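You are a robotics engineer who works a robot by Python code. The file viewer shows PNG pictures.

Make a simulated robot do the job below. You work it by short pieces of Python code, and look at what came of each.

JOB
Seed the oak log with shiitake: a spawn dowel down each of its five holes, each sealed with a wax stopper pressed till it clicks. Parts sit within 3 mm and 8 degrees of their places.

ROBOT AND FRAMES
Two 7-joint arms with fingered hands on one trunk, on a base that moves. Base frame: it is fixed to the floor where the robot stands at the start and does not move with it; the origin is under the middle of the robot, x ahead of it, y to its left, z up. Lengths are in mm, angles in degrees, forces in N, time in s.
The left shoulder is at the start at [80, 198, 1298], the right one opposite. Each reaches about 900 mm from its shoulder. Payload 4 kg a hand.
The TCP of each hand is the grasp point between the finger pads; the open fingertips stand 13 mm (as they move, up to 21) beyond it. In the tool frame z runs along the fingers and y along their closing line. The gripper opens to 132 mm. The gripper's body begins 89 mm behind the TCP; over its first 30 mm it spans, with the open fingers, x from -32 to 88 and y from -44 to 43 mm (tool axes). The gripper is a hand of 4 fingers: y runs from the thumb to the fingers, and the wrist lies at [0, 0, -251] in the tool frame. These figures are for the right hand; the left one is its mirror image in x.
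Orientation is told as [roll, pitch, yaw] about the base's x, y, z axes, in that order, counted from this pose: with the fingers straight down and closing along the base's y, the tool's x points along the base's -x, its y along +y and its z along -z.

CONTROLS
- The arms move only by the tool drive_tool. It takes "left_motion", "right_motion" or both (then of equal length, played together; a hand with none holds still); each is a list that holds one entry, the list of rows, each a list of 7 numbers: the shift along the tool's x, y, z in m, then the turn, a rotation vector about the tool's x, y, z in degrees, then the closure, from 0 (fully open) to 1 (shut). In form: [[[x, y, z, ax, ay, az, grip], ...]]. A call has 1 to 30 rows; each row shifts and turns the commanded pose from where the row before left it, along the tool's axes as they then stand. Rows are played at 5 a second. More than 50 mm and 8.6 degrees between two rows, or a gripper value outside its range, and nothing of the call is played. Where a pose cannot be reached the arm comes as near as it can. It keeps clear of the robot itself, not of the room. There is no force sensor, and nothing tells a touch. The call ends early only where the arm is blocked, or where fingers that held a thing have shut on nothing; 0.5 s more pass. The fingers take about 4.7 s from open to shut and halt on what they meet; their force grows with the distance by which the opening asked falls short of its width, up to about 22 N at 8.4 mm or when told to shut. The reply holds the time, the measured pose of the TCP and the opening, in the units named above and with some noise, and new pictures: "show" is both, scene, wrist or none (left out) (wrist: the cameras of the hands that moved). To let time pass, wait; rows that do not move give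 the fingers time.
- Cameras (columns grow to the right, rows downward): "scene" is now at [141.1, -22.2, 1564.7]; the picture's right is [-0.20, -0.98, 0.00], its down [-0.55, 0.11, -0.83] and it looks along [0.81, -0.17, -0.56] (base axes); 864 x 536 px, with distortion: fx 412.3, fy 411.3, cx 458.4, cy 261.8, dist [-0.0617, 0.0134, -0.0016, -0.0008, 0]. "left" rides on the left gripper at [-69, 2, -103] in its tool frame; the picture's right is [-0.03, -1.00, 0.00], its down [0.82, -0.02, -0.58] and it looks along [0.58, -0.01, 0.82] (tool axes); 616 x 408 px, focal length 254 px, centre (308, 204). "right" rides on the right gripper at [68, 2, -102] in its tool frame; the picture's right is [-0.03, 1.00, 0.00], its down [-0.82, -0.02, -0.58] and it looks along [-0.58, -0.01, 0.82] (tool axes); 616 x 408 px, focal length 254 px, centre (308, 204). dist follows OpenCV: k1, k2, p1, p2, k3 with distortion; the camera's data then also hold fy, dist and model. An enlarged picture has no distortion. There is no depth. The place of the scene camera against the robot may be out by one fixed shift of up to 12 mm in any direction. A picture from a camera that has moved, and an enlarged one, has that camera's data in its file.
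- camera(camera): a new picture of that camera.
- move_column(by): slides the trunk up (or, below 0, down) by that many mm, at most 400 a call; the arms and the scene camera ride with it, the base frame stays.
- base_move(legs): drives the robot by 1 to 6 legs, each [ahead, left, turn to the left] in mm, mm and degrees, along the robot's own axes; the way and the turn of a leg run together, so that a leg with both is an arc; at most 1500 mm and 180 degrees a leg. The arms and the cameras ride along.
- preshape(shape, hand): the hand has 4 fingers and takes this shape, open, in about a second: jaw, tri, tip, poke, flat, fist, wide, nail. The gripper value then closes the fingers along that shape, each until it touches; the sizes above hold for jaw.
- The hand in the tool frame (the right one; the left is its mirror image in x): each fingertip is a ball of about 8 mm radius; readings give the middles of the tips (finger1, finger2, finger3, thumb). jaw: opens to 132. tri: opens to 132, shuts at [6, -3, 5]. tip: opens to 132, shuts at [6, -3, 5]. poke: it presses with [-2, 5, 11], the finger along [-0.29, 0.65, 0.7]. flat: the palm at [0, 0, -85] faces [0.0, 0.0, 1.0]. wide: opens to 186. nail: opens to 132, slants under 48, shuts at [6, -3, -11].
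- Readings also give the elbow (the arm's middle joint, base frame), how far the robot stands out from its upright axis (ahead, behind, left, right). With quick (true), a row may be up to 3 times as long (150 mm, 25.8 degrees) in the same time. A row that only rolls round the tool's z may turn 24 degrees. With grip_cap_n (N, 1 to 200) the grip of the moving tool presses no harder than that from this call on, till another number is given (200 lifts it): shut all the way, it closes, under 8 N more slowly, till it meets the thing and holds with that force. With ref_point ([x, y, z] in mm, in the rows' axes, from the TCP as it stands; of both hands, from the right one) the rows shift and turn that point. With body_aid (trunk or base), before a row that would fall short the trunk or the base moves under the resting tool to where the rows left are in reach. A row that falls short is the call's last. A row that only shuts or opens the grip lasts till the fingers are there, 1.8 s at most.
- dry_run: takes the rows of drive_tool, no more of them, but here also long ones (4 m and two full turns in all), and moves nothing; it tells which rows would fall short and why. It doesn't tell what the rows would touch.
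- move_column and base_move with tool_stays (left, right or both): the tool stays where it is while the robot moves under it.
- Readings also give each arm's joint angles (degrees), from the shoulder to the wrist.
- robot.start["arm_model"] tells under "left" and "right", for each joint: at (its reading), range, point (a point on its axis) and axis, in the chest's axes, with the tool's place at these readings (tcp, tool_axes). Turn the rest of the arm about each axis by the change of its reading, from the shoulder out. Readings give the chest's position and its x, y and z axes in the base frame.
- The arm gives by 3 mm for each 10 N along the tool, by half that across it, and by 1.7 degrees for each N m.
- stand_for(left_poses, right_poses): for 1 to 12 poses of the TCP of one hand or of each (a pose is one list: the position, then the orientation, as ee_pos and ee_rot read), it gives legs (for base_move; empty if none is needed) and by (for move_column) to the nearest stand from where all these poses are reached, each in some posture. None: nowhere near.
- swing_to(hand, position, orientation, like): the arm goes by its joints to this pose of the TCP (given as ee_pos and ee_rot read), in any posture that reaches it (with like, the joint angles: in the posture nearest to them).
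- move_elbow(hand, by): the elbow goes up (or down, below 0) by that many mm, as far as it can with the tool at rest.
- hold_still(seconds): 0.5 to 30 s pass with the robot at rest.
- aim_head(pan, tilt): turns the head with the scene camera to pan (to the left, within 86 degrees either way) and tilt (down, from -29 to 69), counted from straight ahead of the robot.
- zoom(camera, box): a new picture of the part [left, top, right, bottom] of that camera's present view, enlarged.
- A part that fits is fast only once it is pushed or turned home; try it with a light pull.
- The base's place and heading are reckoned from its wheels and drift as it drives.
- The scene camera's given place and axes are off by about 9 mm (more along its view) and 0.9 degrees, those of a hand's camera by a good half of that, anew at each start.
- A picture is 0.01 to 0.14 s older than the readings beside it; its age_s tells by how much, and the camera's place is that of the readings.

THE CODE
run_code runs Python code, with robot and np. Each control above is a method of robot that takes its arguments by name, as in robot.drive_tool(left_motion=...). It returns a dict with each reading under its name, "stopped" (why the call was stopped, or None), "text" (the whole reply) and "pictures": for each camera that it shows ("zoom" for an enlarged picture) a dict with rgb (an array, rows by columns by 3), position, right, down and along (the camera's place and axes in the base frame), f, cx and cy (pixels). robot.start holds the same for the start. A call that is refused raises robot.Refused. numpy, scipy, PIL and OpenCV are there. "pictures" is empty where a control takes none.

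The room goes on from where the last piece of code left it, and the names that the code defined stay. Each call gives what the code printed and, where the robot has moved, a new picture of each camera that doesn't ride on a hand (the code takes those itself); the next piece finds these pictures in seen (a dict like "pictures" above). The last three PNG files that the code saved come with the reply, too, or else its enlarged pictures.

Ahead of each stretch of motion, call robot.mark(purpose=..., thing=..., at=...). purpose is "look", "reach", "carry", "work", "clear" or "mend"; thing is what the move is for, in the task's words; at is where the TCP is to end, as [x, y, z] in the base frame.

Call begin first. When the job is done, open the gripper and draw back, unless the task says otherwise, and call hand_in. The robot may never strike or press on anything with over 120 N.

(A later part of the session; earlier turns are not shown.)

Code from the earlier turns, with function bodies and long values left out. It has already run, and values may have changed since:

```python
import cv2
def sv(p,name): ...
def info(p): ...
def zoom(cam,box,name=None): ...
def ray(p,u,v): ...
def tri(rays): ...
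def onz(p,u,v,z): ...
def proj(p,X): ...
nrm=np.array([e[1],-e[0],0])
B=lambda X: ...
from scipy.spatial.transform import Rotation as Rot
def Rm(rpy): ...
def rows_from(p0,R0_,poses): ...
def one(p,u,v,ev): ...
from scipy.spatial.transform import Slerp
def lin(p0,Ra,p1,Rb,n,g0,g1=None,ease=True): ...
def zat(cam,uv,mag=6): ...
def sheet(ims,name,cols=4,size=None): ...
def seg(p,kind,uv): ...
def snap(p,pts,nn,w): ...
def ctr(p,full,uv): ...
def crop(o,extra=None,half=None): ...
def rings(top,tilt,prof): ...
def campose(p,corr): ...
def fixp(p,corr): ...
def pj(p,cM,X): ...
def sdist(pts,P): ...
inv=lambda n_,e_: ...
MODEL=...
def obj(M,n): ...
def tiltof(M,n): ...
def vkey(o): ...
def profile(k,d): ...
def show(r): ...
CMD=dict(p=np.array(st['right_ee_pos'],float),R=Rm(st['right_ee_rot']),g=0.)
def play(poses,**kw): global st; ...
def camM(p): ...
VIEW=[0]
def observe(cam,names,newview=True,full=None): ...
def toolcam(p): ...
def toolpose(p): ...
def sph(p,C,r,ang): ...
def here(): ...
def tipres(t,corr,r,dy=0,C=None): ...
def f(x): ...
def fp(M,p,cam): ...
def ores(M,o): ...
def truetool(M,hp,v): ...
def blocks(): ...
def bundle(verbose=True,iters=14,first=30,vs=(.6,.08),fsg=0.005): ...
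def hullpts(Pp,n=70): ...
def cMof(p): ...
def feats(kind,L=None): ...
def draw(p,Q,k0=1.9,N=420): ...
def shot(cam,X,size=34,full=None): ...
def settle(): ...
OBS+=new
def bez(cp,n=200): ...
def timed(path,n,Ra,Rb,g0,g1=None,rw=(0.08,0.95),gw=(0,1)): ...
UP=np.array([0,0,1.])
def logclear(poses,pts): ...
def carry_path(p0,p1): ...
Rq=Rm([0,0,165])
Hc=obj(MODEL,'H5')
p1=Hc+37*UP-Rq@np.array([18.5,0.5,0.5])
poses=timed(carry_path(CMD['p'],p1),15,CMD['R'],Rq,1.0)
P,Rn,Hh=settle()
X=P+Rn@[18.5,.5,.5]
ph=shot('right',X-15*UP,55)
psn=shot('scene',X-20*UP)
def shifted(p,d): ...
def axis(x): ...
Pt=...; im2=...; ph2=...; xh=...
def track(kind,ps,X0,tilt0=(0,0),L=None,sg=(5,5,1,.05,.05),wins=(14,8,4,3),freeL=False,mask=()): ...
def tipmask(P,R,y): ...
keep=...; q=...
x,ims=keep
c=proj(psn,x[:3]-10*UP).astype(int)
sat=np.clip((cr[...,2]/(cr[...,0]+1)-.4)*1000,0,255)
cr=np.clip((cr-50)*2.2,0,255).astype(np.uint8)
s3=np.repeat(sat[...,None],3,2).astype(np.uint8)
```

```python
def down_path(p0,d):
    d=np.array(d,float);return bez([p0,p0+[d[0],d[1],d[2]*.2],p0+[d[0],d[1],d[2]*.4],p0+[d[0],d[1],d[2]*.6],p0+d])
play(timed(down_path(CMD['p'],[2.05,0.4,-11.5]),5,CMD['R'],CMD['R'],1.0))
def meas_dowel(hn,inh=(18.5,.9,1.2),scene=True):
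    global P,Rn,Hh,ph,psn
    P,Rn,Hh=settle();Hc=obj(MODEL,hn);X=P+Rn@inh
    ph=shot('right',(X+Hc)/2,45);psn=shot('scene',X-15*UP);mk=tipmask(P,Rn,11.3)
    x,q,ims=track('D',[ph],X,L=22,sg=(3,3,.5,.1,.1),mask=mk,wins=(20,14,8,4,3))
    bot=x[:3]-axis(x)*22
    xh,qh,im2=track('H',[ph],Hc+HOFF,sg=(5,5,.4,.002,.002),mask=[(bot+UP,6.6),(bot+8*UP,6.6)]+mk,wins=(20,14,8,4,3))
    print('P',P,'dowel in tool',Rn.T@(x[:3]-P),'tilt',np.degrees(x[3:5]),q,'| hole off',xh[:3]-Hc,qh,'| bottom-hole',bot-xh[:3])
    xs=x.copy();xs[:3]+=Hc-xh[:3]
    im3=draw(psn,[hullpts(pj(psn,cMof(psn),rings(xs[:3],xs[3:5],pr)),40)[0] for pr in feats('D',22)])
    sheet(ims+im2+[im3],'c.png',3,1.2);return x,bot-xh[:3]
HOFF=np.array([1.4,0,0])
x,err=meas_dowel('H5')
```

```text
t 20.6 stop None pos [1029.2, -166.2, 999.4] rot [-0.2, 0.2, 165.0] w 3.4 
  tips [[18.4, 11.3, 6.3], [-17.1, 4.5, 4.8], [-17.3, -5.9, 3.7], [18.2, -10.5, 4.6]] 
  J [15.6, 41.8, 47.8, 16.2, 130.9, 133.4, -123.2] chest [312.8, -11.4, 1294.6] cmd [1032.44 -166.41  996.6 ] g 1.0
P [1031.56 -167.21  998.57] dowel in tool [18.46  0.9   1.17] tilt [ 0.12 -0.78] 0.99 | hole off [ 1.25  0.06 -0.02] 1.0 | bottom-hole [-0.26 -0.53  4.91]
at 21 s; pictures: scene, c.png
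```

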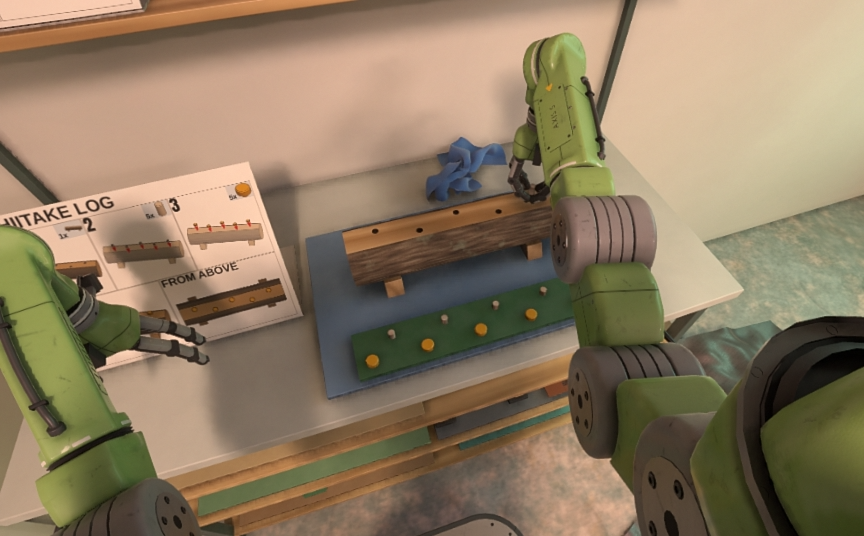

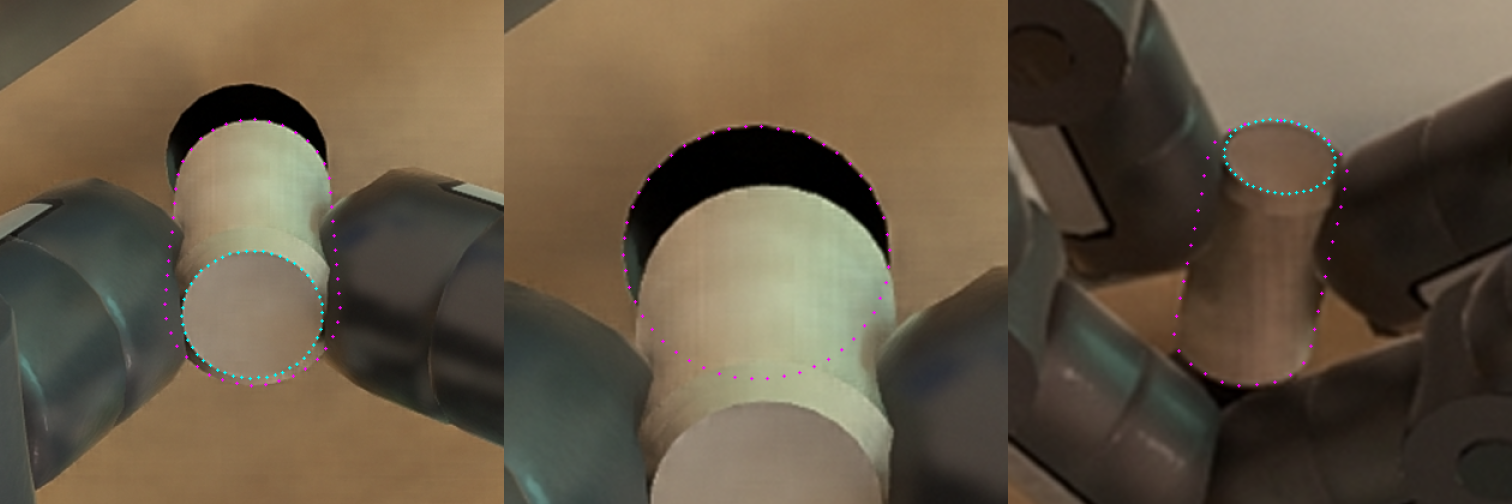

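```python
play(timed(down_path(CMD['p'],[0.35,0.65,-13]),5,CMD['R'],CMD['R'],1.0))
x,err=meas_dowel('H5');sv(ph,'a.png')
```

```text
t 21.8 stop None pos [1032.7, -167.1, 985.6] rot [-0.2, 0.2, 165.0] w 3.2 
  tips [[18.4, 11.3, 6.3], [-17.1, 4.5, 4.8], [-17.3, -5.9, 3.7], [18.5, -10.2, 5.8]] 
  J [15.6, 41.5, 45.9, 17.4, 132.1, 131.5, -122.0] chest [313.2, -11.3, 1294.6] cmd [1032.79 -165.76  983.6 ] g 1.0
Traceback (most recent call last):
  File "code29", line 2, in <module>
    x,err=meas_dowel('H5');sv(ph,'a.png')
          ~~~~~~~~~~^^^^^^
  File "code28", line 10, in meas_dowel
    xh,qh,im2=track('H',[ph],Hc+HOFF,sg=(5,5,.4,.002,.002),mask=[(bot+UP,6.6),(bot+8*UP,6.6)]+mk,wins=(20,14,8,4,3))
              ~~~~~^^^^^^^^^^^^^^^^^^^^^^^^^^^^^^^^^^^^^^^^^^^^^^^^^^^^^^^^^^^^^^^^^^^^^^^^^^^^^^^^^^^^^^^^^^^^^^^^^
  File "code27", line 16, in track
    r=f(x);W=1/(1+(r/max(.8,w/4))**2);W[-6:]=1;nv=6 if L else 5
  File "code27", line 14, in f
    def f(x): return np.r_[np.concatenate([sdist(q,pj(p,cMof(p),rings(x[:3],x[3:5],feats(kind,x[5])[j]))) for p,j,q in E]),2*(x[:5]-x0[:5])/sg,(x[5]-x0[5])*(0.1 if freeL else 1e3)]
                           ~~~~~~~~~~~~~~^^^^^^^^^^^^^^^^^^^^^^^^^^^^^^^^^^^^^^^^^^^^^^^^^^^^^^^^^^^^^^^^^^^^^^^^^^^^^^^^^
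ValueError: need at least one array to concatenate
at 22 s; pictures: scene, 155_zoom.png, 157_zoom.png
```

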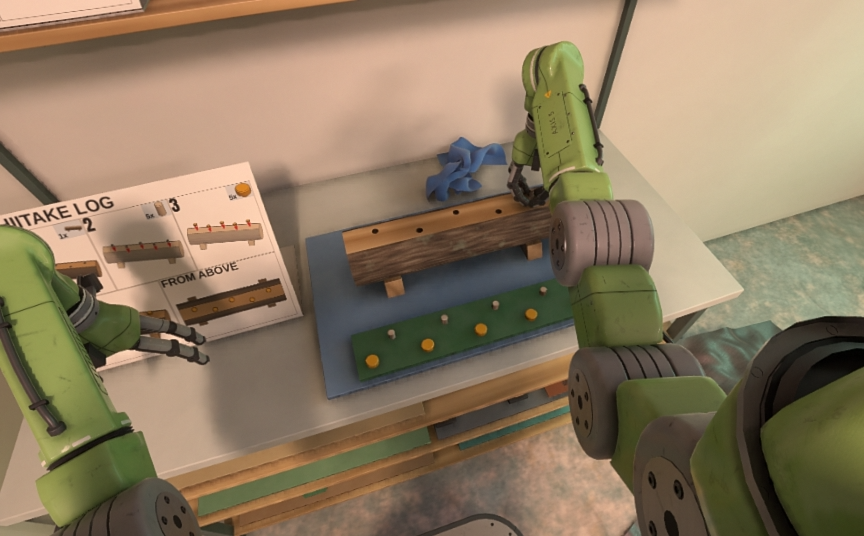

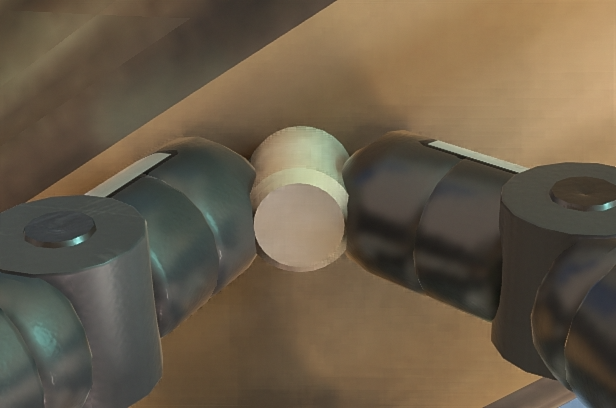

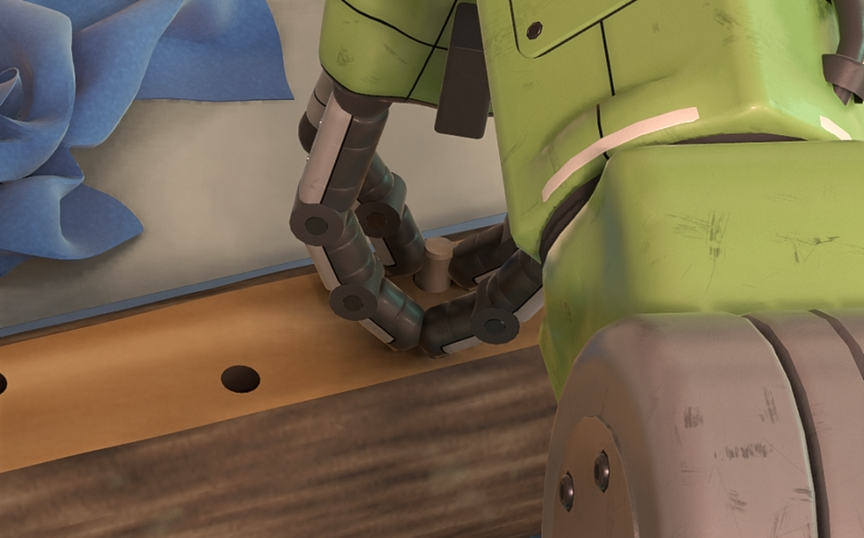

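```python
robot.mark(purpose='clear',thing='spawn dowel 1, let go in its hole',at=CMD['p'].round().tolist())
play([(CMD['p'],CMD['R'],0.83)])
def peek(hn):
    global P,Rn,Hh,ph,psn
    P,Rn,Hh=settle();Hc=obj(MODEL,hn);ph=shot('right',Hc+4*UP,40);psn=shot('scene',Hc+4*UP);print('P',P)
    c=proj(psn,Hc+4*UP).astype(int)
    sheet([ph['rgb'],cv2.resize(psn['rgb'][c[1]-102:c[1]+102,c[0]-154:c[0]+154],(616,408),interpolation=cv2.INTER_CUBIC)],'a.png',2)
peek('H5')
```

```text
t 23.3 stop None pos [1031.6, -167.0, 985.7] rot [-0.2, 0.2, 165.0] w 22.3 
  tips [[17.7, 20.9, 4.6], [-17.7, 18.3, 5.2], [-18.0, -18.5, 4.8], [17.4, -19.8, 5.7]] 
  J [15.6, 41.3, 46.0, 17.4, 132.1, 131.6, -122.0] chest [312.7, -11.3, 1294.6] cmd [1032.79 -165.76  983.6 ] g 0.83
P [1032.27 -167.19  986.11]
at 23 s; pictures: scene, a.png
```

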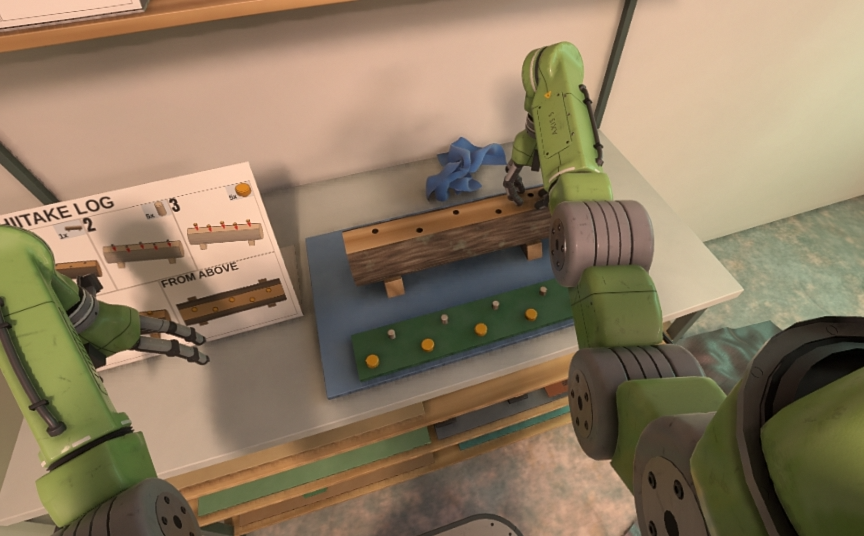

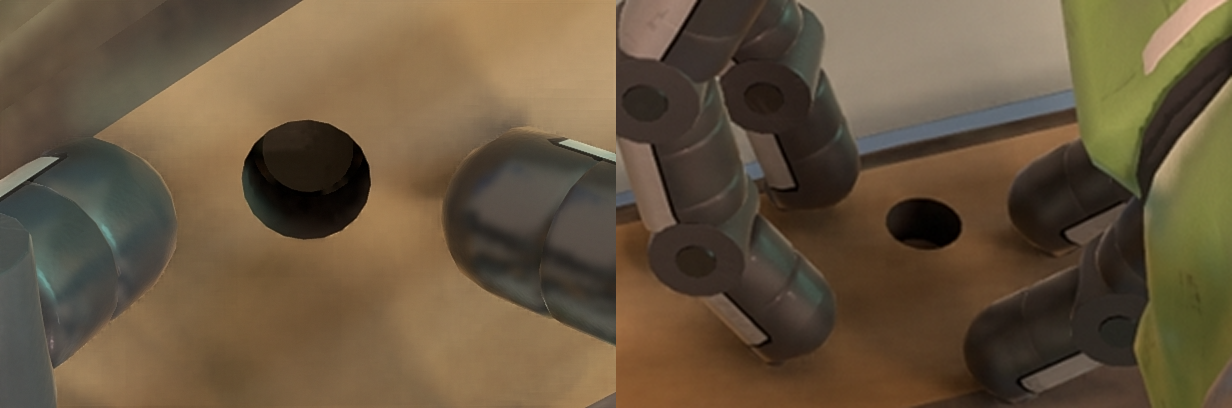

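```python
def addobs(names,snames=()):
    new=observe('right',names)+observe('scene',snames,False);ok=[]
    for o in new:
        MODEL.setdefault(vkey(o),np.zeros(6));r=np.abs(ores(MODEL,o))
        if np.percentile(r,75)<20: ok.append(o)
    OBS.extend(ok);bundle(False,first=20,iters=10);print('added',[(o['n'],float(np.median(np.abs(ores(MODEL,o))).round(2))) for o in ok],MODEL.get('vright%d'%VIEW[0]))
addobs(['H5'])
def back_path(p0,p1):
    d=p1-p0;d[2]=0;a=p0+4*UP;b=p1+8*UP
    return np.r_[bez([p0,a],10),bez([a,a+28*UP,np.r_[p1[:2],p0[2]+35],b]),bez([b,p1],10)]
GD=np.array([18.,0.3,0.7])
def reach(n,yaw,label,g,inh,above=10):
    Rq=Rm([0,0,yaw]);pg=obj(MODEL,n)-Rq@inh;p1=pg+above*UP-[0,0,1.]
    path=back_path(CMD['p'],p1);Ln=np.linalg.norm(np.diff(path,axis=0),axis=1).sum()
    poses=timed(path,int(max(13,Ln/19)),CMD['R'],Rq,CMD['g'],g,rw=(.05,.85),gw=(.1,.6))
    cl=logclear(poses[2:],[((sx*18,sy*25,5),8) for sx in(1,-1) for sy in(1,-1)]+[((95,0,-89),0)]);print('clear',cl);assert cl>4
    robot.mark(purpose='reach',thing=label,at=pg.round().tolist());play(poses)
    return locate(n)
def locate(n):
    global P,Rn,Hh,ph
    P,Rn,Hh=settle();D=obj(MODEL,n);ph=shot('right',D-5*UP,42)
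    x,q,ims=track(n[0],[ph],D,tiltof(MODEL,n),sg=(5,5,.4,.02,.02),wins=(24,14,8,4,3));t=Rn.T@(x[:3]-P)
    print('P',P,'off',x[:3]-D,'tilt',np.degrees(x[3:5]),q,'in tool',t);sheet(ims,'b.png',1);return t,q
t,q=reach('D4',160,'spawn dowel 2',0.83,GD)
```

```text
added [('H5', 0.23)] [-0.02  0.24  0.27 -0.01 -0.   -0.  ]
clear 17.0
t 26.4 stop None pos [857.6, -178.6, 899.9] rot [-0.1, -0.2, 160.0] w 21.5 
  tips [[17.6, 19.2, 4.7], [-18.6, 18.8, 5.3], [-18.0, -18.5, 4.8], [18.8, -19.5, 5.8]] 
  J [16.9, -19.4, 84.1, 42.6, 128.5, 136.9, -122.0] chest [312.3, -10.8, 1293.4] cmd [ 857.04 -178.51  897.72] g 0.83
P [ 859.45 -179.74  900.06] off [ 0.82 -0.97 -0.36] tilt [ 0.6  -0.14] 0.89 in tool [16.45  0.66 12.36]
at 26 s; pictures: scene, b.png
```

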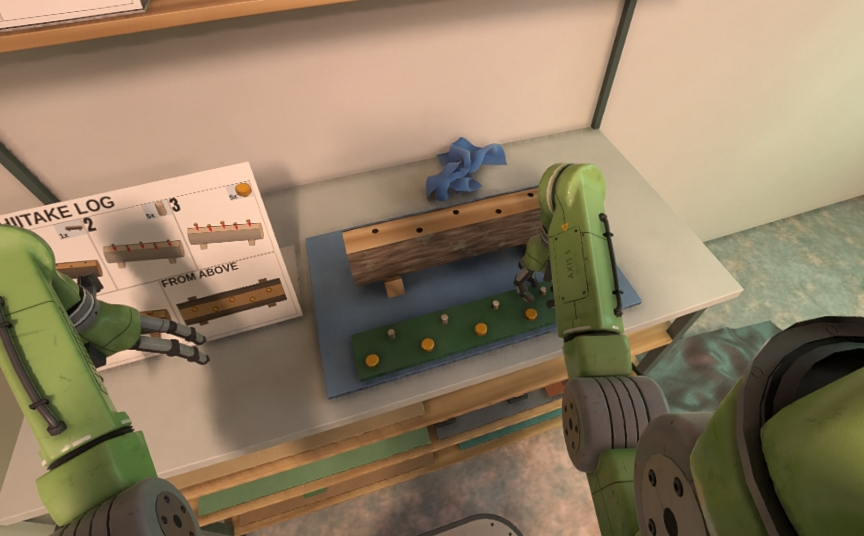

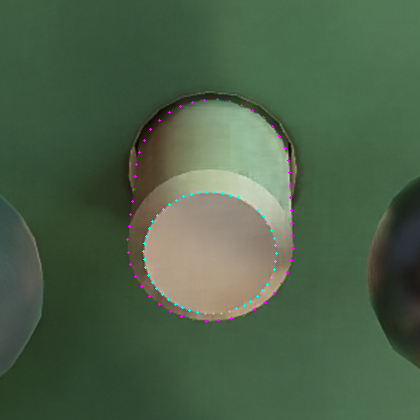

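```python
def grasp(n,t,inh,cap):
    play(timed(down_path(CMD['p'],Rn@(t-inh)),4,CMD['R'],CMD['R'],CMD['g']))
    t,q=locate(n);er=t-inh;assert q>.6 and np.abs(er).max()<4
    if abs(er[0])>.8 or abs(er[1])>1.2 or abs(er[2])>1.2:
        p1=CMD['p']+Rn@er;play([(p1,CMD['R'],CMD['g']),(p1,CMD['R'],1.0)],grip_cap_n=cap)
    else: play([(CMD['p'],CMD['R'],1.0)],grip_cap_n=cap)
    return held(n)
def held(n):
    global P,Rn,Hh,ph
    P,Rn,Hh=settle();D=obj(MODEL,n);ph=shot('right',D-5*UP,42)
    x,q,ims=track(n[0],[ph],D,sg=(5,5,.4,.03,.03),wins=(24,14,8,4,3),mask=tipmask(P,Rn,11.3 if n[0]=='D' else 16.3));t=Rn.T@(x[:3]-P)
    print('P',P,'held in tool',t,'tilt',np.degrees(x[3:5]),q);sheet([ims[0],ph['rgb']],'b.png',2);return t,q
addobs(['D4','S4'])
th,q=grasp('D4',t,GD,10)
```

```text
added [('D4', 0.65), ('S4', 0.28)] [-0.4   0.89 -0.07 -0.04 -0.04  0.02]
t 27.9 stop None pos [853.1, -179.1, 889.4] rot [-0.1, -0.1, 160.0] w 22.5 
  tips [[17.6, 19.2, 4.7], [-18.6, 18.8, 5.3], [-18.1, -20.6, 5.4], [18.1, -19.4, 5.0]] 
  J [17.0, -20.3, 82.4, 44.2, 130.0, 134.9, -120.7] chest [311.9, -10.7, 1293.4] cmd [ 855.45 -178.28  886.06] g 0.83
P [ 853.88 -179.05  887.92] off [-1.32  0.38 -0.37] tilt [ 0.49 -0.3 ] 0.88 in tool [19.59 -1.08  0.41]
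t 29.8 stop None pos [855.5, -177.8, 888.4] rot [-0.1, -0.2, 160.1] w 5.3 
  tips [[18.2, 12.4, 3.6], [-18.1, 6.3, 4.2], [-17.5, -5.1, 4.0], [18.3, -10.4, 4.9]] 
  J [16.9, -19.9, 82.2, 43.9, 130.0, 134.9, -120.6] chest [312.1, -10.5, 1293.4] cmd [ 857.42 -177.53  886.35] g 1.0
P [ 855.69 -178.88  887.26] held in tool [18.44  1.3  -0.56] tilt [-0.94 -1.3 ] 0.86
at 30 s; pictures: scene, b.png
```

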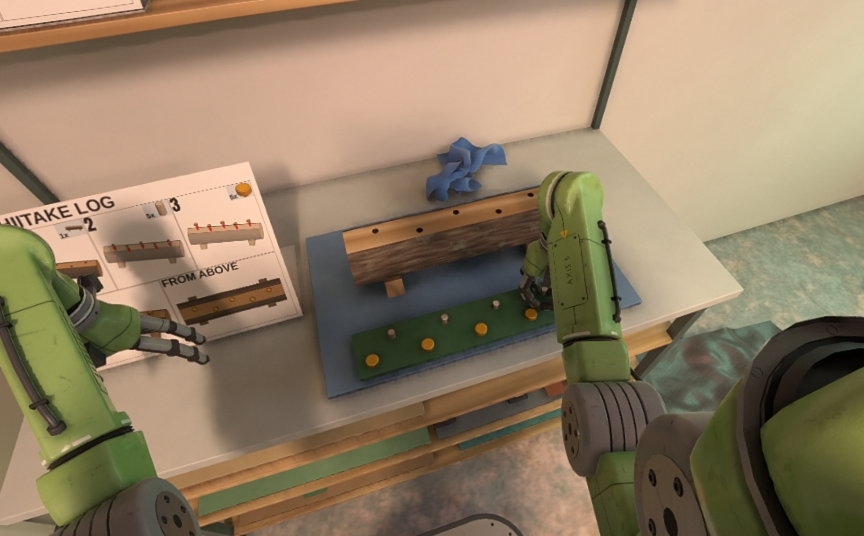

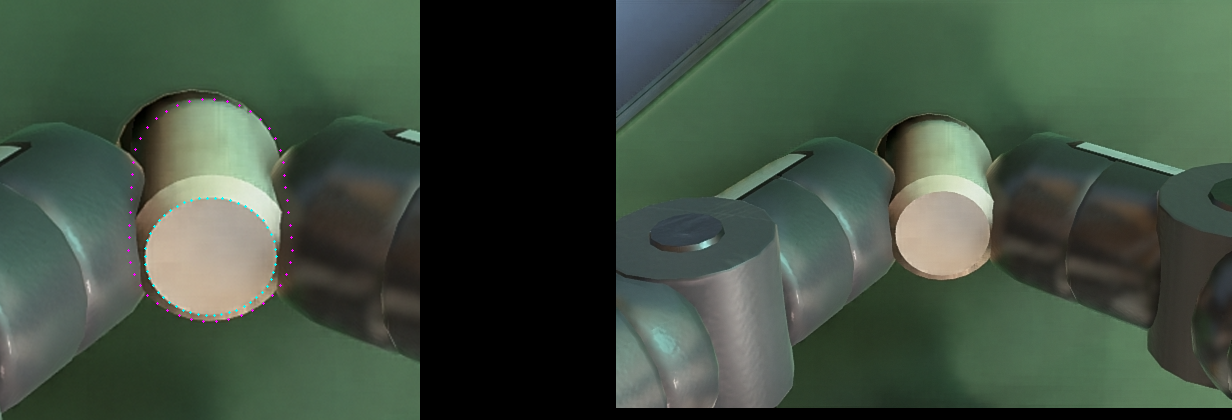

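```python
OFF=np.array([-0.3,-1.1,2.2])
def carry_path(p0,p1):
    a=p0+16*UP;b=p1+8*UP
    return np.r_[bez([p0,a],20),bez([a,np.r_[a[:2],p1[2]+10],np.r_[(a[:2]+b[:2])/2,p1[2]+42],b+22*UP,b]),bez([b,p1],10)]
def carry(hn,yaw,label,th,Lp,gap=5,seat=-8):
    Rq=Rm([0,0,yaw]);Hc=obj(MODEL,hn);p1=Hc+(Lp+gap)*UP-Rq@th-OFF
    path=carry_path(CMD['p'],p1);Ln=np.linalg.norm(np.diff(path,axis=0),axis=1).sum()
    poses=timed(path,int(max(15,Ln/17)),CMD['R'],Rq,1.0)
    cl=logclear(poses[:-4],[((18,0,Lp+1),7),((-18,0,5),8),((95,0,-89),0)]);print('clear',cl);assert cl>4
    robot.mark(purpose='carry',thing=label,at=(p1+OFF+(seat-gap)*UP).round().tolist());play(poses)
HOFF=np.zeros(3)
carry('H4',170,'spawn dowel 2 into the second hole',th+[0,-.4,.7],22)
x,err=meas_dowel('H4',th+[0,-.4,.7])
```

```text
clear 19.0
t 33.1 stop None pos [984.4, -99.2, 996.6] rot [-0.1, 0.1, 169.8] w 4.8 
  tips [[18.8, 13.0, 4.1], [-18.1, 6.3, 4.2], [-17.5, -5.1, 4.0], [18.3, -10.4, 4.9]] 
  J [8.3, 26.9, 62.6, 20.4, 125.0, 141.5, -126.6] chest [312.3, -10.9, 1293.9] cmd [985.3  -97.7  995.27] g 1.0
P [984.99 -98.29 996.1 ] dowel in tool [18.22  1.44 -0.09] tilt [-1.15 -1.43] 0.92 | hole off [ 0.33  0.86 -0.02] 0.97 | bottom-hole [-0.22 -0.35  3.94]
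at 33 s; pictures: scene, c.png
```

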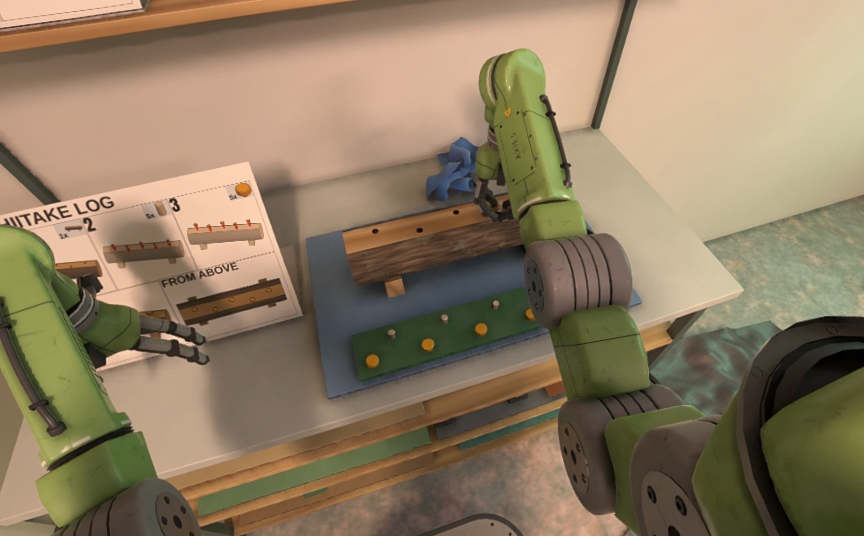

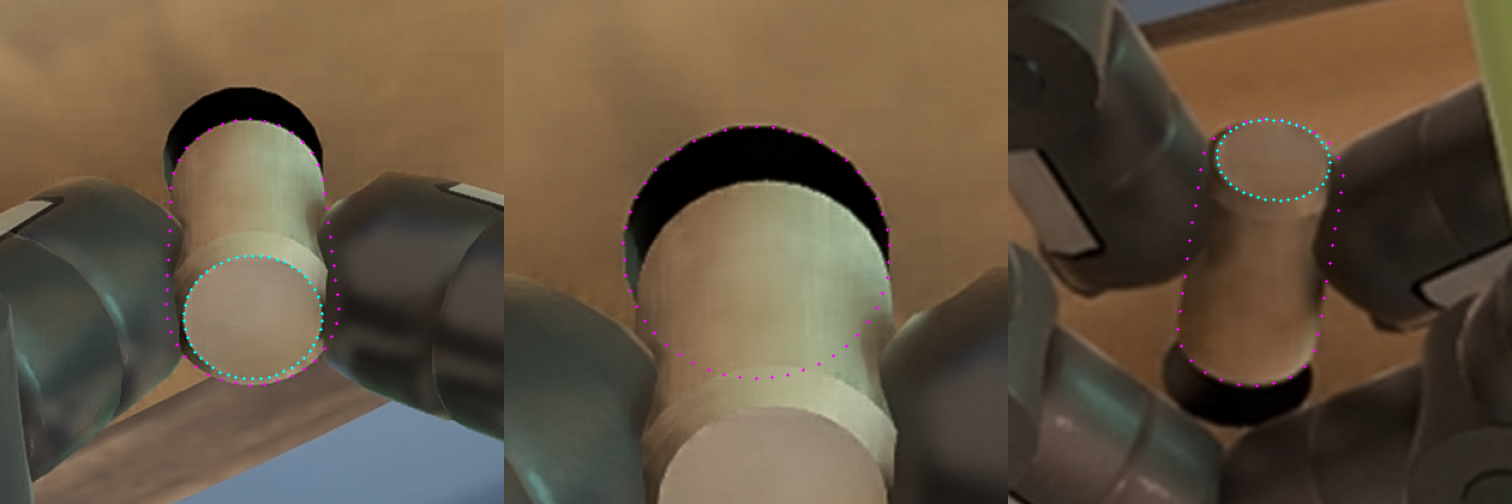

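```python
def insert(hn,x,err,label):
    global P,Rn,Hh,ph
    th=Rn.T@(x[:3]-P);dz=obj(MODEL,hn)[2]+15-P[2]-0.5
    play(timed(down_path(CMD['p'],[-err[0],-err[1]+.2,dz]),5,CMD['R'],CMD['R'],1.0))
    P,Rn,Hh=settle();ph=shot('right',obj(MODEL,hn)+8*UP,42)
    y,q,ims=track('D',[ph],P+Rn@th,sg=(3,3,1,.1,.1),mask=tipmask(P,Rn,11.3),wins=(20,14,8,4,3));t2=Rn.T@(y[:3]-P)
    print('P',P,'in tool',t2,'was',th,'top-hole',y[:3]-obj(MODEL,hn),q);sv(ph,'b.png')
    assert np.abs(t2-th).max()<1.6 and (y[2]-obj(MODEL,hn)[2])<18
    robot.mark(purpose='clear',thing=label+', let go in its hole',at=CMD['p'].round().tolist())
    play([(CMD['p'],CMD['R'],0.83)]);peek(hn)
insert('H4',x,err,'spawn dowel 2')
```

```text
t 34.4 stop None pos [985.4, -97.6, 985.8] rot [-0.1, 0.1, 169.8] w 4.8 
  tips [[18.8, 13.0, 4.1], [-18.1, 6.3, 4.2], [-17.5, -5.1, 4.0], [18.3, -10.4, 4.9]] 
  J [8.3, 26.4, 61.0, 21.8, 126.2, 139.9, -125.3] chest [312.3, -10.8, 1293.9] cmd [985.52 -97.15 984.  ] g 1.0
P [986.43 -97.38 984.  ] in tool [18.15  1.45  0.08] was [18.22  1.44 -0.09] top-hole [ 1.02  0.84 13.65] 0.77
t 35.9 stop None pos [985.5, -97.1, 986.3] rot [-0.1, 0.3, 169.8] w 24.6 
  tips [[18.0, 23.5, 5.3], [-17.8, 18.9, 5.7], [-18.3, -18.0, 4.3], [18.2, -21.6, 6.0]] 
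  J [8.2, 26.5, 60.9, 21.9, 126.3, 139.8, -125.2] chest [311.8, -10.8, 1293.9] cmd [985.52 -97.15 984.  ] g 0.83
P [986.67 -97.7  985.93]
at 36 s; pictures: scene, b.png, a.png
```

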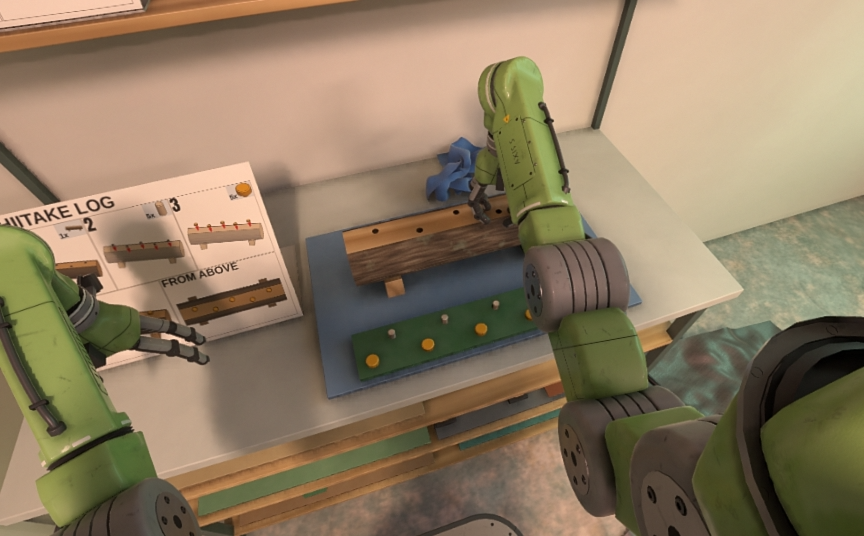

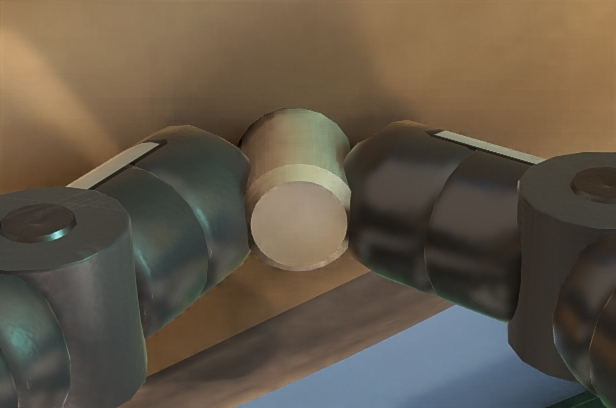

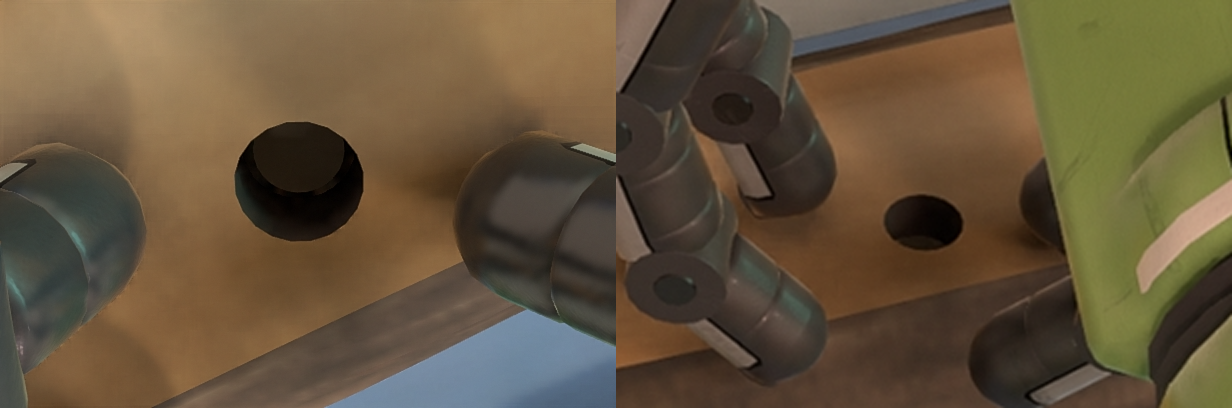

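```python
addobs(['H4'])
def back_path(p0,p1,up0=4):
    a=p0+up0*UP;b=p1+22*UP
    return np.r_[bez([p0,a],10),bez([a,a+26*UP,np.r_[p1[:2],p0[2]+35],b]),bez([b,p1],10)]
def reach(n,yaw,label,g,inh,up0=4):
    Rq=Rm([0,0,yaw]);pg=obj(MODEL,n)-Rq@inh;p1=pg-OFF+[0,-.4,0.3]
    path=back_path(CMD['p'],p1,up0);Ln=np.linalg.norm(np.diff(path,axis=0),axis=1).sum()
    poses=timed(path,int(max(14,Ln/18)),CMD['R'],Rq,CMD['g'],g,rw=(.05,.85),gw=(.1,.6))
    cl=logclear(poses[3:],[((sx*18,sy*25,5),8) for sx in(1,-1) for sy in(1,-1)]+[((95,0,-89),0)]);print('clear',cl);assert cl>4
    robot.mark(purpose='reach',thing=label,at=pg.round().tolist());play(poses)
    return locate(n)
def grasp(n,t,inh,cap):
    er=t-inh;assert np.abs(er).max()<4
    if abs(er[0])>.8 or abs(er[1])>1.2 or abs(er[2])>1.2:
        p1=CMD['p']+Rn@er;play([(p1,CMD['R'],CMD['g']),(p1,CMD['R'],1.0)],grip_cap_n=cap)
    else: play([(CMD['p'],CMD['R'],1.0)],grip_cap_n=cap)
    return held(n)
t,q=reach('D3',163,'spawn dowel 3',0.83,GD);assert q>.6
addobs(['D3','S3'])
th,q=grasp('D3',t,GD,10)
```

```text
added [('H4', 0.28)] [ 0.51  0.27  0.29 -0.01  0.02  0.  ]
clear 19.9
t 39.2 stop None pos [827.4, -82.9, 888.2] rot [-0.2, 0.1, 163.1] w 22.0 
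  tips [[17.6, 18.9, 5.1], [-17.8, 18.1, 5.1], [-18.3, -18.0, 4.3], [17.8, -19.2, 4.9]] 
  J [2.9, -23.8, 80.9, 51.1, 127.4, 138.2, -112.1] chest [312.7, -9.6, 1294.3] cmd [828.18 -83.99 886.41] g 0.83
P [828.27 -83.55 889.65] off [-0.78  0.82  0.43] tilt [ 0.29 -0.09] 0.84 in tool [16.97  0.97  1.62]
added [('D3', 1.24), ('S3', 0.26)] [ 0.33 -0.8   0.18  0.04  0.02  0.01]
t 41.2 stop None pos [827.1, -84.0, 888.0] rot [-0.3, 0.2, 163.1] w 5.4 
  tips [[17.9, 12.1, 4.1], [-18.4, 6.9, 3.7], [-17.7, -5.3, 3.5], [17.3, -10.0, 5.9]] 
  J [2.9, -24.3, 80.8, 51.7, 127.7, 137.9, -111.9] chest [312.6, -9.2, 1294.3] cmd [827.   -84.33 885.49] g 1.0
P [827.45 -83.71 888.26] held in tool [18.06  1.31  0.39] tilt [-0.98 -1.65] 0.91
at 41 s; pictures: scene, b.png
```

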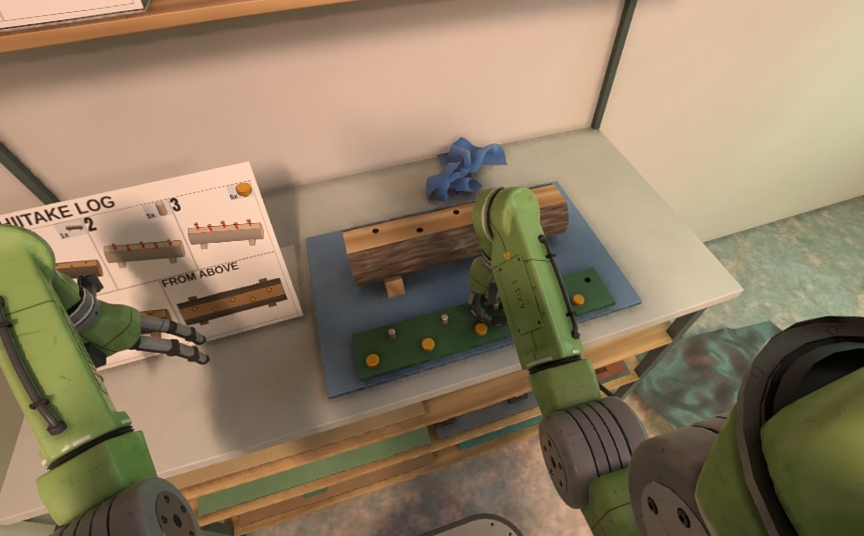

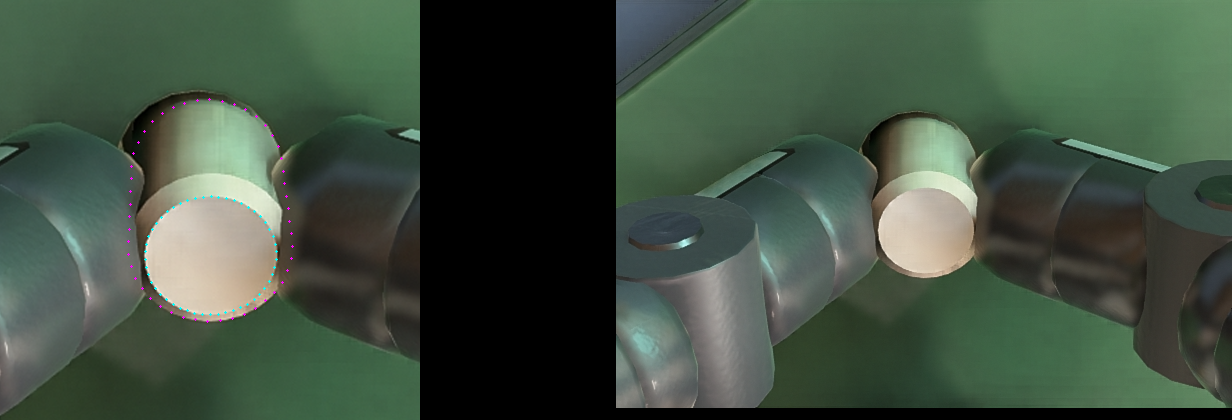

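```python
GD=np.array([18,1.0,0.7])
carry('H3',178,'spawn dowel 3 into the middle hole',th+[0,0,.6],22)
x,err=meas_dowel('H3',th+[0,0,.6])
```

```text
clear 18.7
t 45.3 stop None pos [985.1, -18.1, 997.0] rot [0.0, 0.4, 177.8] w 4.9 
  tips [[18.1, 11.9, 4.8], [-18.4, 6.9, 3.7], [-17.7, -5.3, 3.5], [17.3, -10.0, 5.9]] 
  J [0.1, 33.0, 55.6, 20.6, 126.4, 139.6, -124.9] chest [313.5, -10.2, 1293.6] cmd [985.83 -16.17 996.07] g 1.0
P [985.76 -18.53 997.37] dowel in tool [18.06  1.27  0.57] tilt [-0.54 -1.42] 0.92 | hole off [ 0.34 -0.8  -0.04] 0.97 | bottom-hole [0.09 0.06 4.63]
at 45 s; pictures: scene, c.png
```

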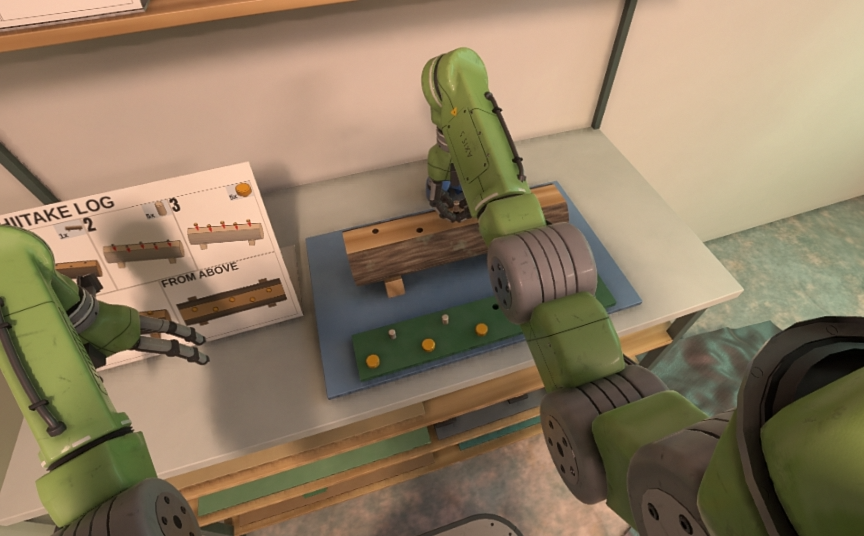

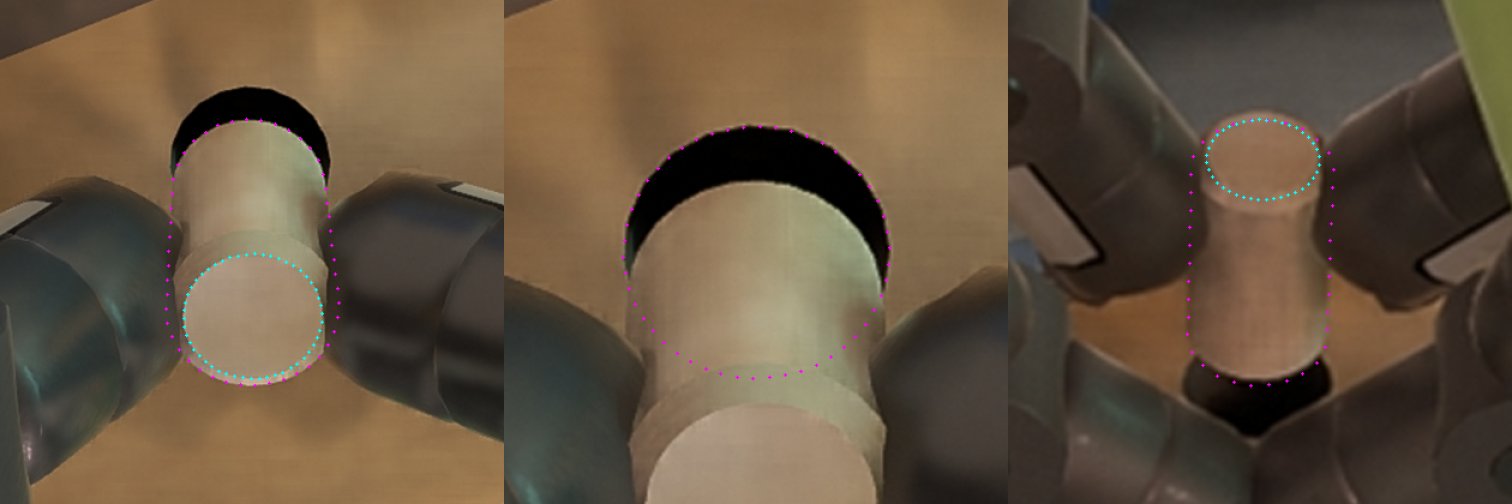

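```python
insert('H3',x,err+[.3,0,0],'spawn dowel 3')
def idle_clear(n,yaw,inh,s):
    Rq=Rm([0,0,yaw]);pg=obj(MODEL,n)-Rq@inh
    return min(np.linalg.norm((pg+Rq@[sx*18,y,5]-obj(MODEL,'S%d'%i))[:2])-19 for i in range(1,6) for sx in(1,-1) for y in np.linspace(-s,s,9))
print([(y,round(idle_clear('D2',y,GD,20),1)) for y in (155,160,163,166,170,190,195,200,205)])
```

```text
t 46.6 stop None pos [984.7, -16.7, 986.7] rot [0.0, 0.3, 177.8] w 4.9 
  tips [[18.1, 11.9, 4.8], [-18.4, 6.9, 3.7], [-17.7, -5.3, 3.5], [17.3, -10.0, 5.9]] 
  J [0.0, 32.5, 53.9, 21.8, 127.5, 138.0, -123.7] chest [313.7, -10.2, 1293.6] cmd [985.43 -16.03 983.47] g 1.0
P [985.44 -17.58 986.62] in tool [18.57  1.32 -0.37] was [18.06  1.27  0.57] top-hole [ 0.42 -0.4  16.79] 0.93
t 47.9 stop None pos [984.8, -17.5, 985.8] rot [0.0, 0.4, 177.8] w 22.8 
  tips [[18.2, 18.9, 5.4], [-17.6, 19.0, 5.1], [-18.6, -17.7, 5.2], [17.9, -19.1, 5.3]] 
  J [0.1, 32.3, 54.1, 21.9, 127.5, 138.0, -123.7] chest [313.4, -10.3, 1293.6] cmd [985.43 -16.03 983.47] g 0.83
P [984.56 -18.31 985.95]
[(155, np.float64(4.0)), (160, np.float64(3.3)), (163, np.float64(2.7)), (166, np.float64(1.8)), (170, np.float64(0.5)), (190, np.float64(0.7)), (195, np.float64(3.0)), (200, np.float64(5.8)), (205, np.float64(8.9))]
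at 48 s; pictures: scene, b.png, a.png
```

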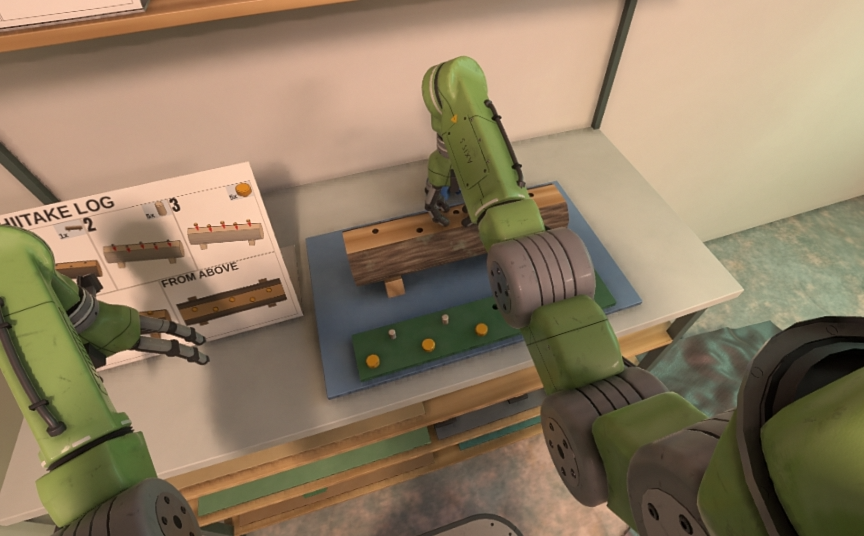

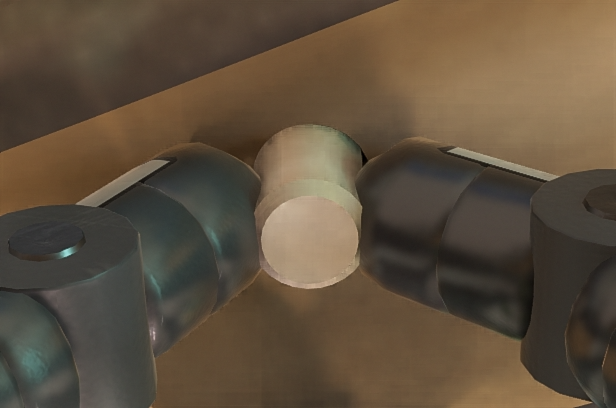

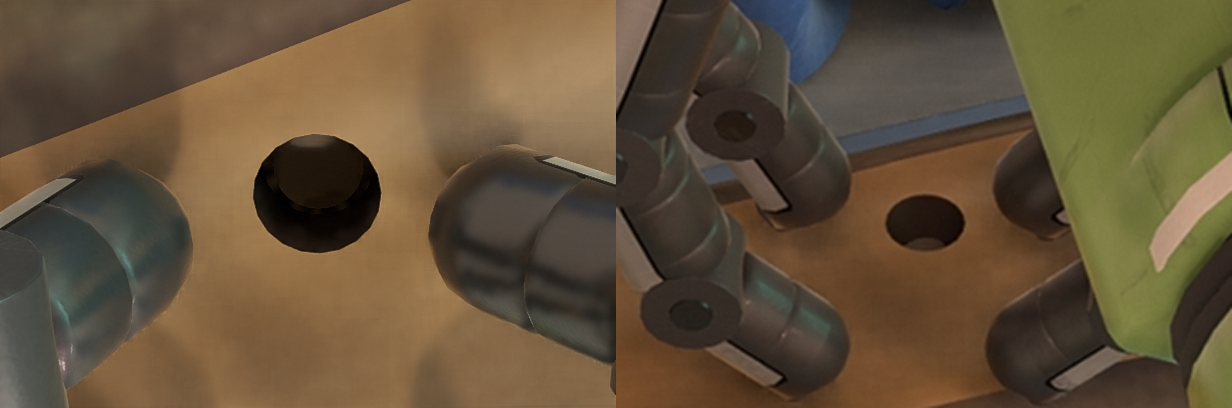

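```python
addobs(['H3'])
t,q=reach('D2',202,'spawn dowel 4',0.83,GD);assert q>.6
addobs(['D2','S2','S3'])
th,q=grasp('D2',t,GD,10)
```

```text
added [('H3', 0.25)] [-0.34 -0.48 -0.23  0.02 -0.01 -0.  ]
clear 18.9
t 51.0 stop None pos [799.3, 1.1, 888.6] rot [0.2, 0.0, -158.3] w 23.4 
  tips [[17.5, 19.2, 4.7], [-17.6, 19.0, 5.1], [-18.5, -18.7, 5.2], [17.9, -19.1, 5.3]] 
  J [-10.3, -25.2, 86.1, 45.1, 130.1, 134.0, -134.6] chest [310.9, -9.5, 1294.1] cmd [800.32   1.22 886.6 ] g 0.83
P [798.22   1.1  889.11] off [-1.92 -0.51  0.11] tilt [0.42 0.14] 0.85 in tool [17.48  1.86  1.25]
added [('D2', 0.32)] [ 0.15 -1.14 -0.24  0.05  0.01  0.  ]
t 52.7 stop None pos [799.3, 0.6, 888.1] rot [0.2, 0.0, -158.3] w 5.6 
  tips [[17.8, 12.0, 3.4], [-18.0, 4.2, 5.2], [-18.0, -5.9, 4.5], [18.2, -10.2, 4.5]] 
  J [-10.2, -25.3, 86.1, 45.2, 130.1, 134.0, -134.7] chest [311.2, -9.5, 1294.0] cmd [800.32   1.22 886.6 ] g 1.0
P [798.82   0.12 888.29] held in tool [18.14  0.85  0.39] tilt [3.28 3.63] 0.36
at 53 s; pictures: scene, b.png
```

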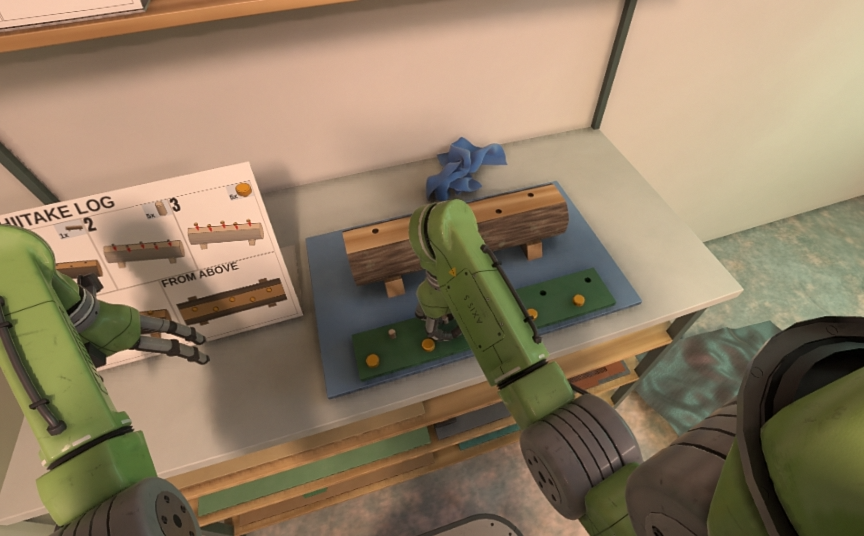

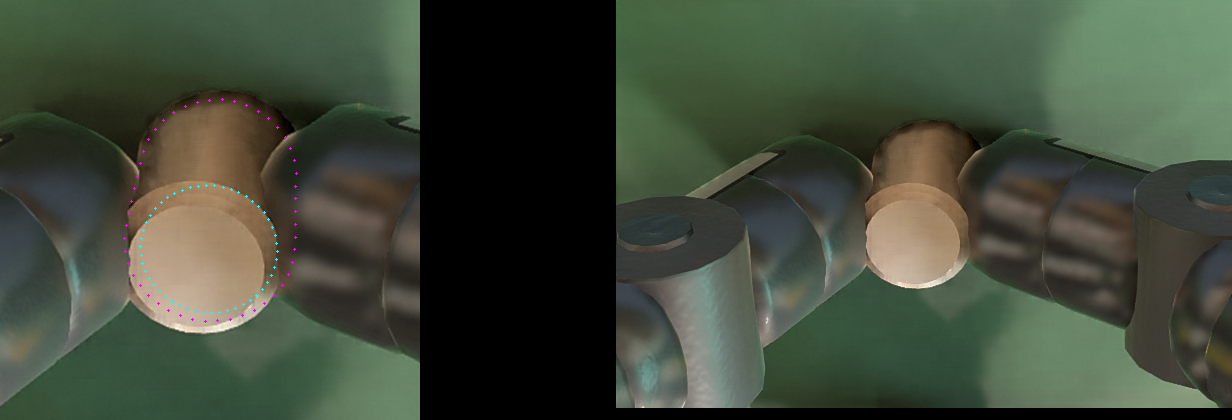

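```python
_track=track
def track(kind,ps,X0,*a,**k):
    best=_track(kind,ps,X0,*a,**k)
    if best[1]<.8:
        k=dict(k,wins=(8,5,4,3))
        for dx in(-2,-1,0,1,2):
            for dy in(-2,-1,0,1,2):
                try: r=_track(kind,ps,np.array(X0)+[dx,dy,0],*a,**k)
                except Exception: continue
                if r[1]>best[1]: best=r
    return best
th,q=held('D2');assert q>.6
carry('H2',190,'spawn dowel 4 into the fourth hole',th+[0,0,.4],22)
x,err=meas_dowel('H2',th+[0,0,.4])
```

```text
P [798.82   0.12 888.29] held in tool [16.89 -0.09  0.29] tilt [-0.92  2.73] 0.78
clear 19.5
t 56.1 stop None pos [940.3, 49.1, 997.4] rot [0.2, 0.1, -170.0] w 5.7 
  tips [[17.8, 12.0, 3.4], [-18.0, 4.2, 5.2], [-18.0, -5.9, 4.5], [18.0, -10.9, 4.5]] 
  J [-8.0, 26.8, 58.2, 27.1, 121.0, 146.3, -134.3] chest [312.8, -9.7, 1297.9] cmd [940.9   48.24 995.93] g 1.0
P [940.05  47.87 996.05] dowel in tool [16.99 -0.16  0.25] tilt [-1.24  4.57] 0.96 | hole off [ 0.3   0.03 -0.03] 1.0 | bottom-hole [-0.29 -0.96  3.5 ]
at 56 s; pictures: scene, b.png, c.png
```

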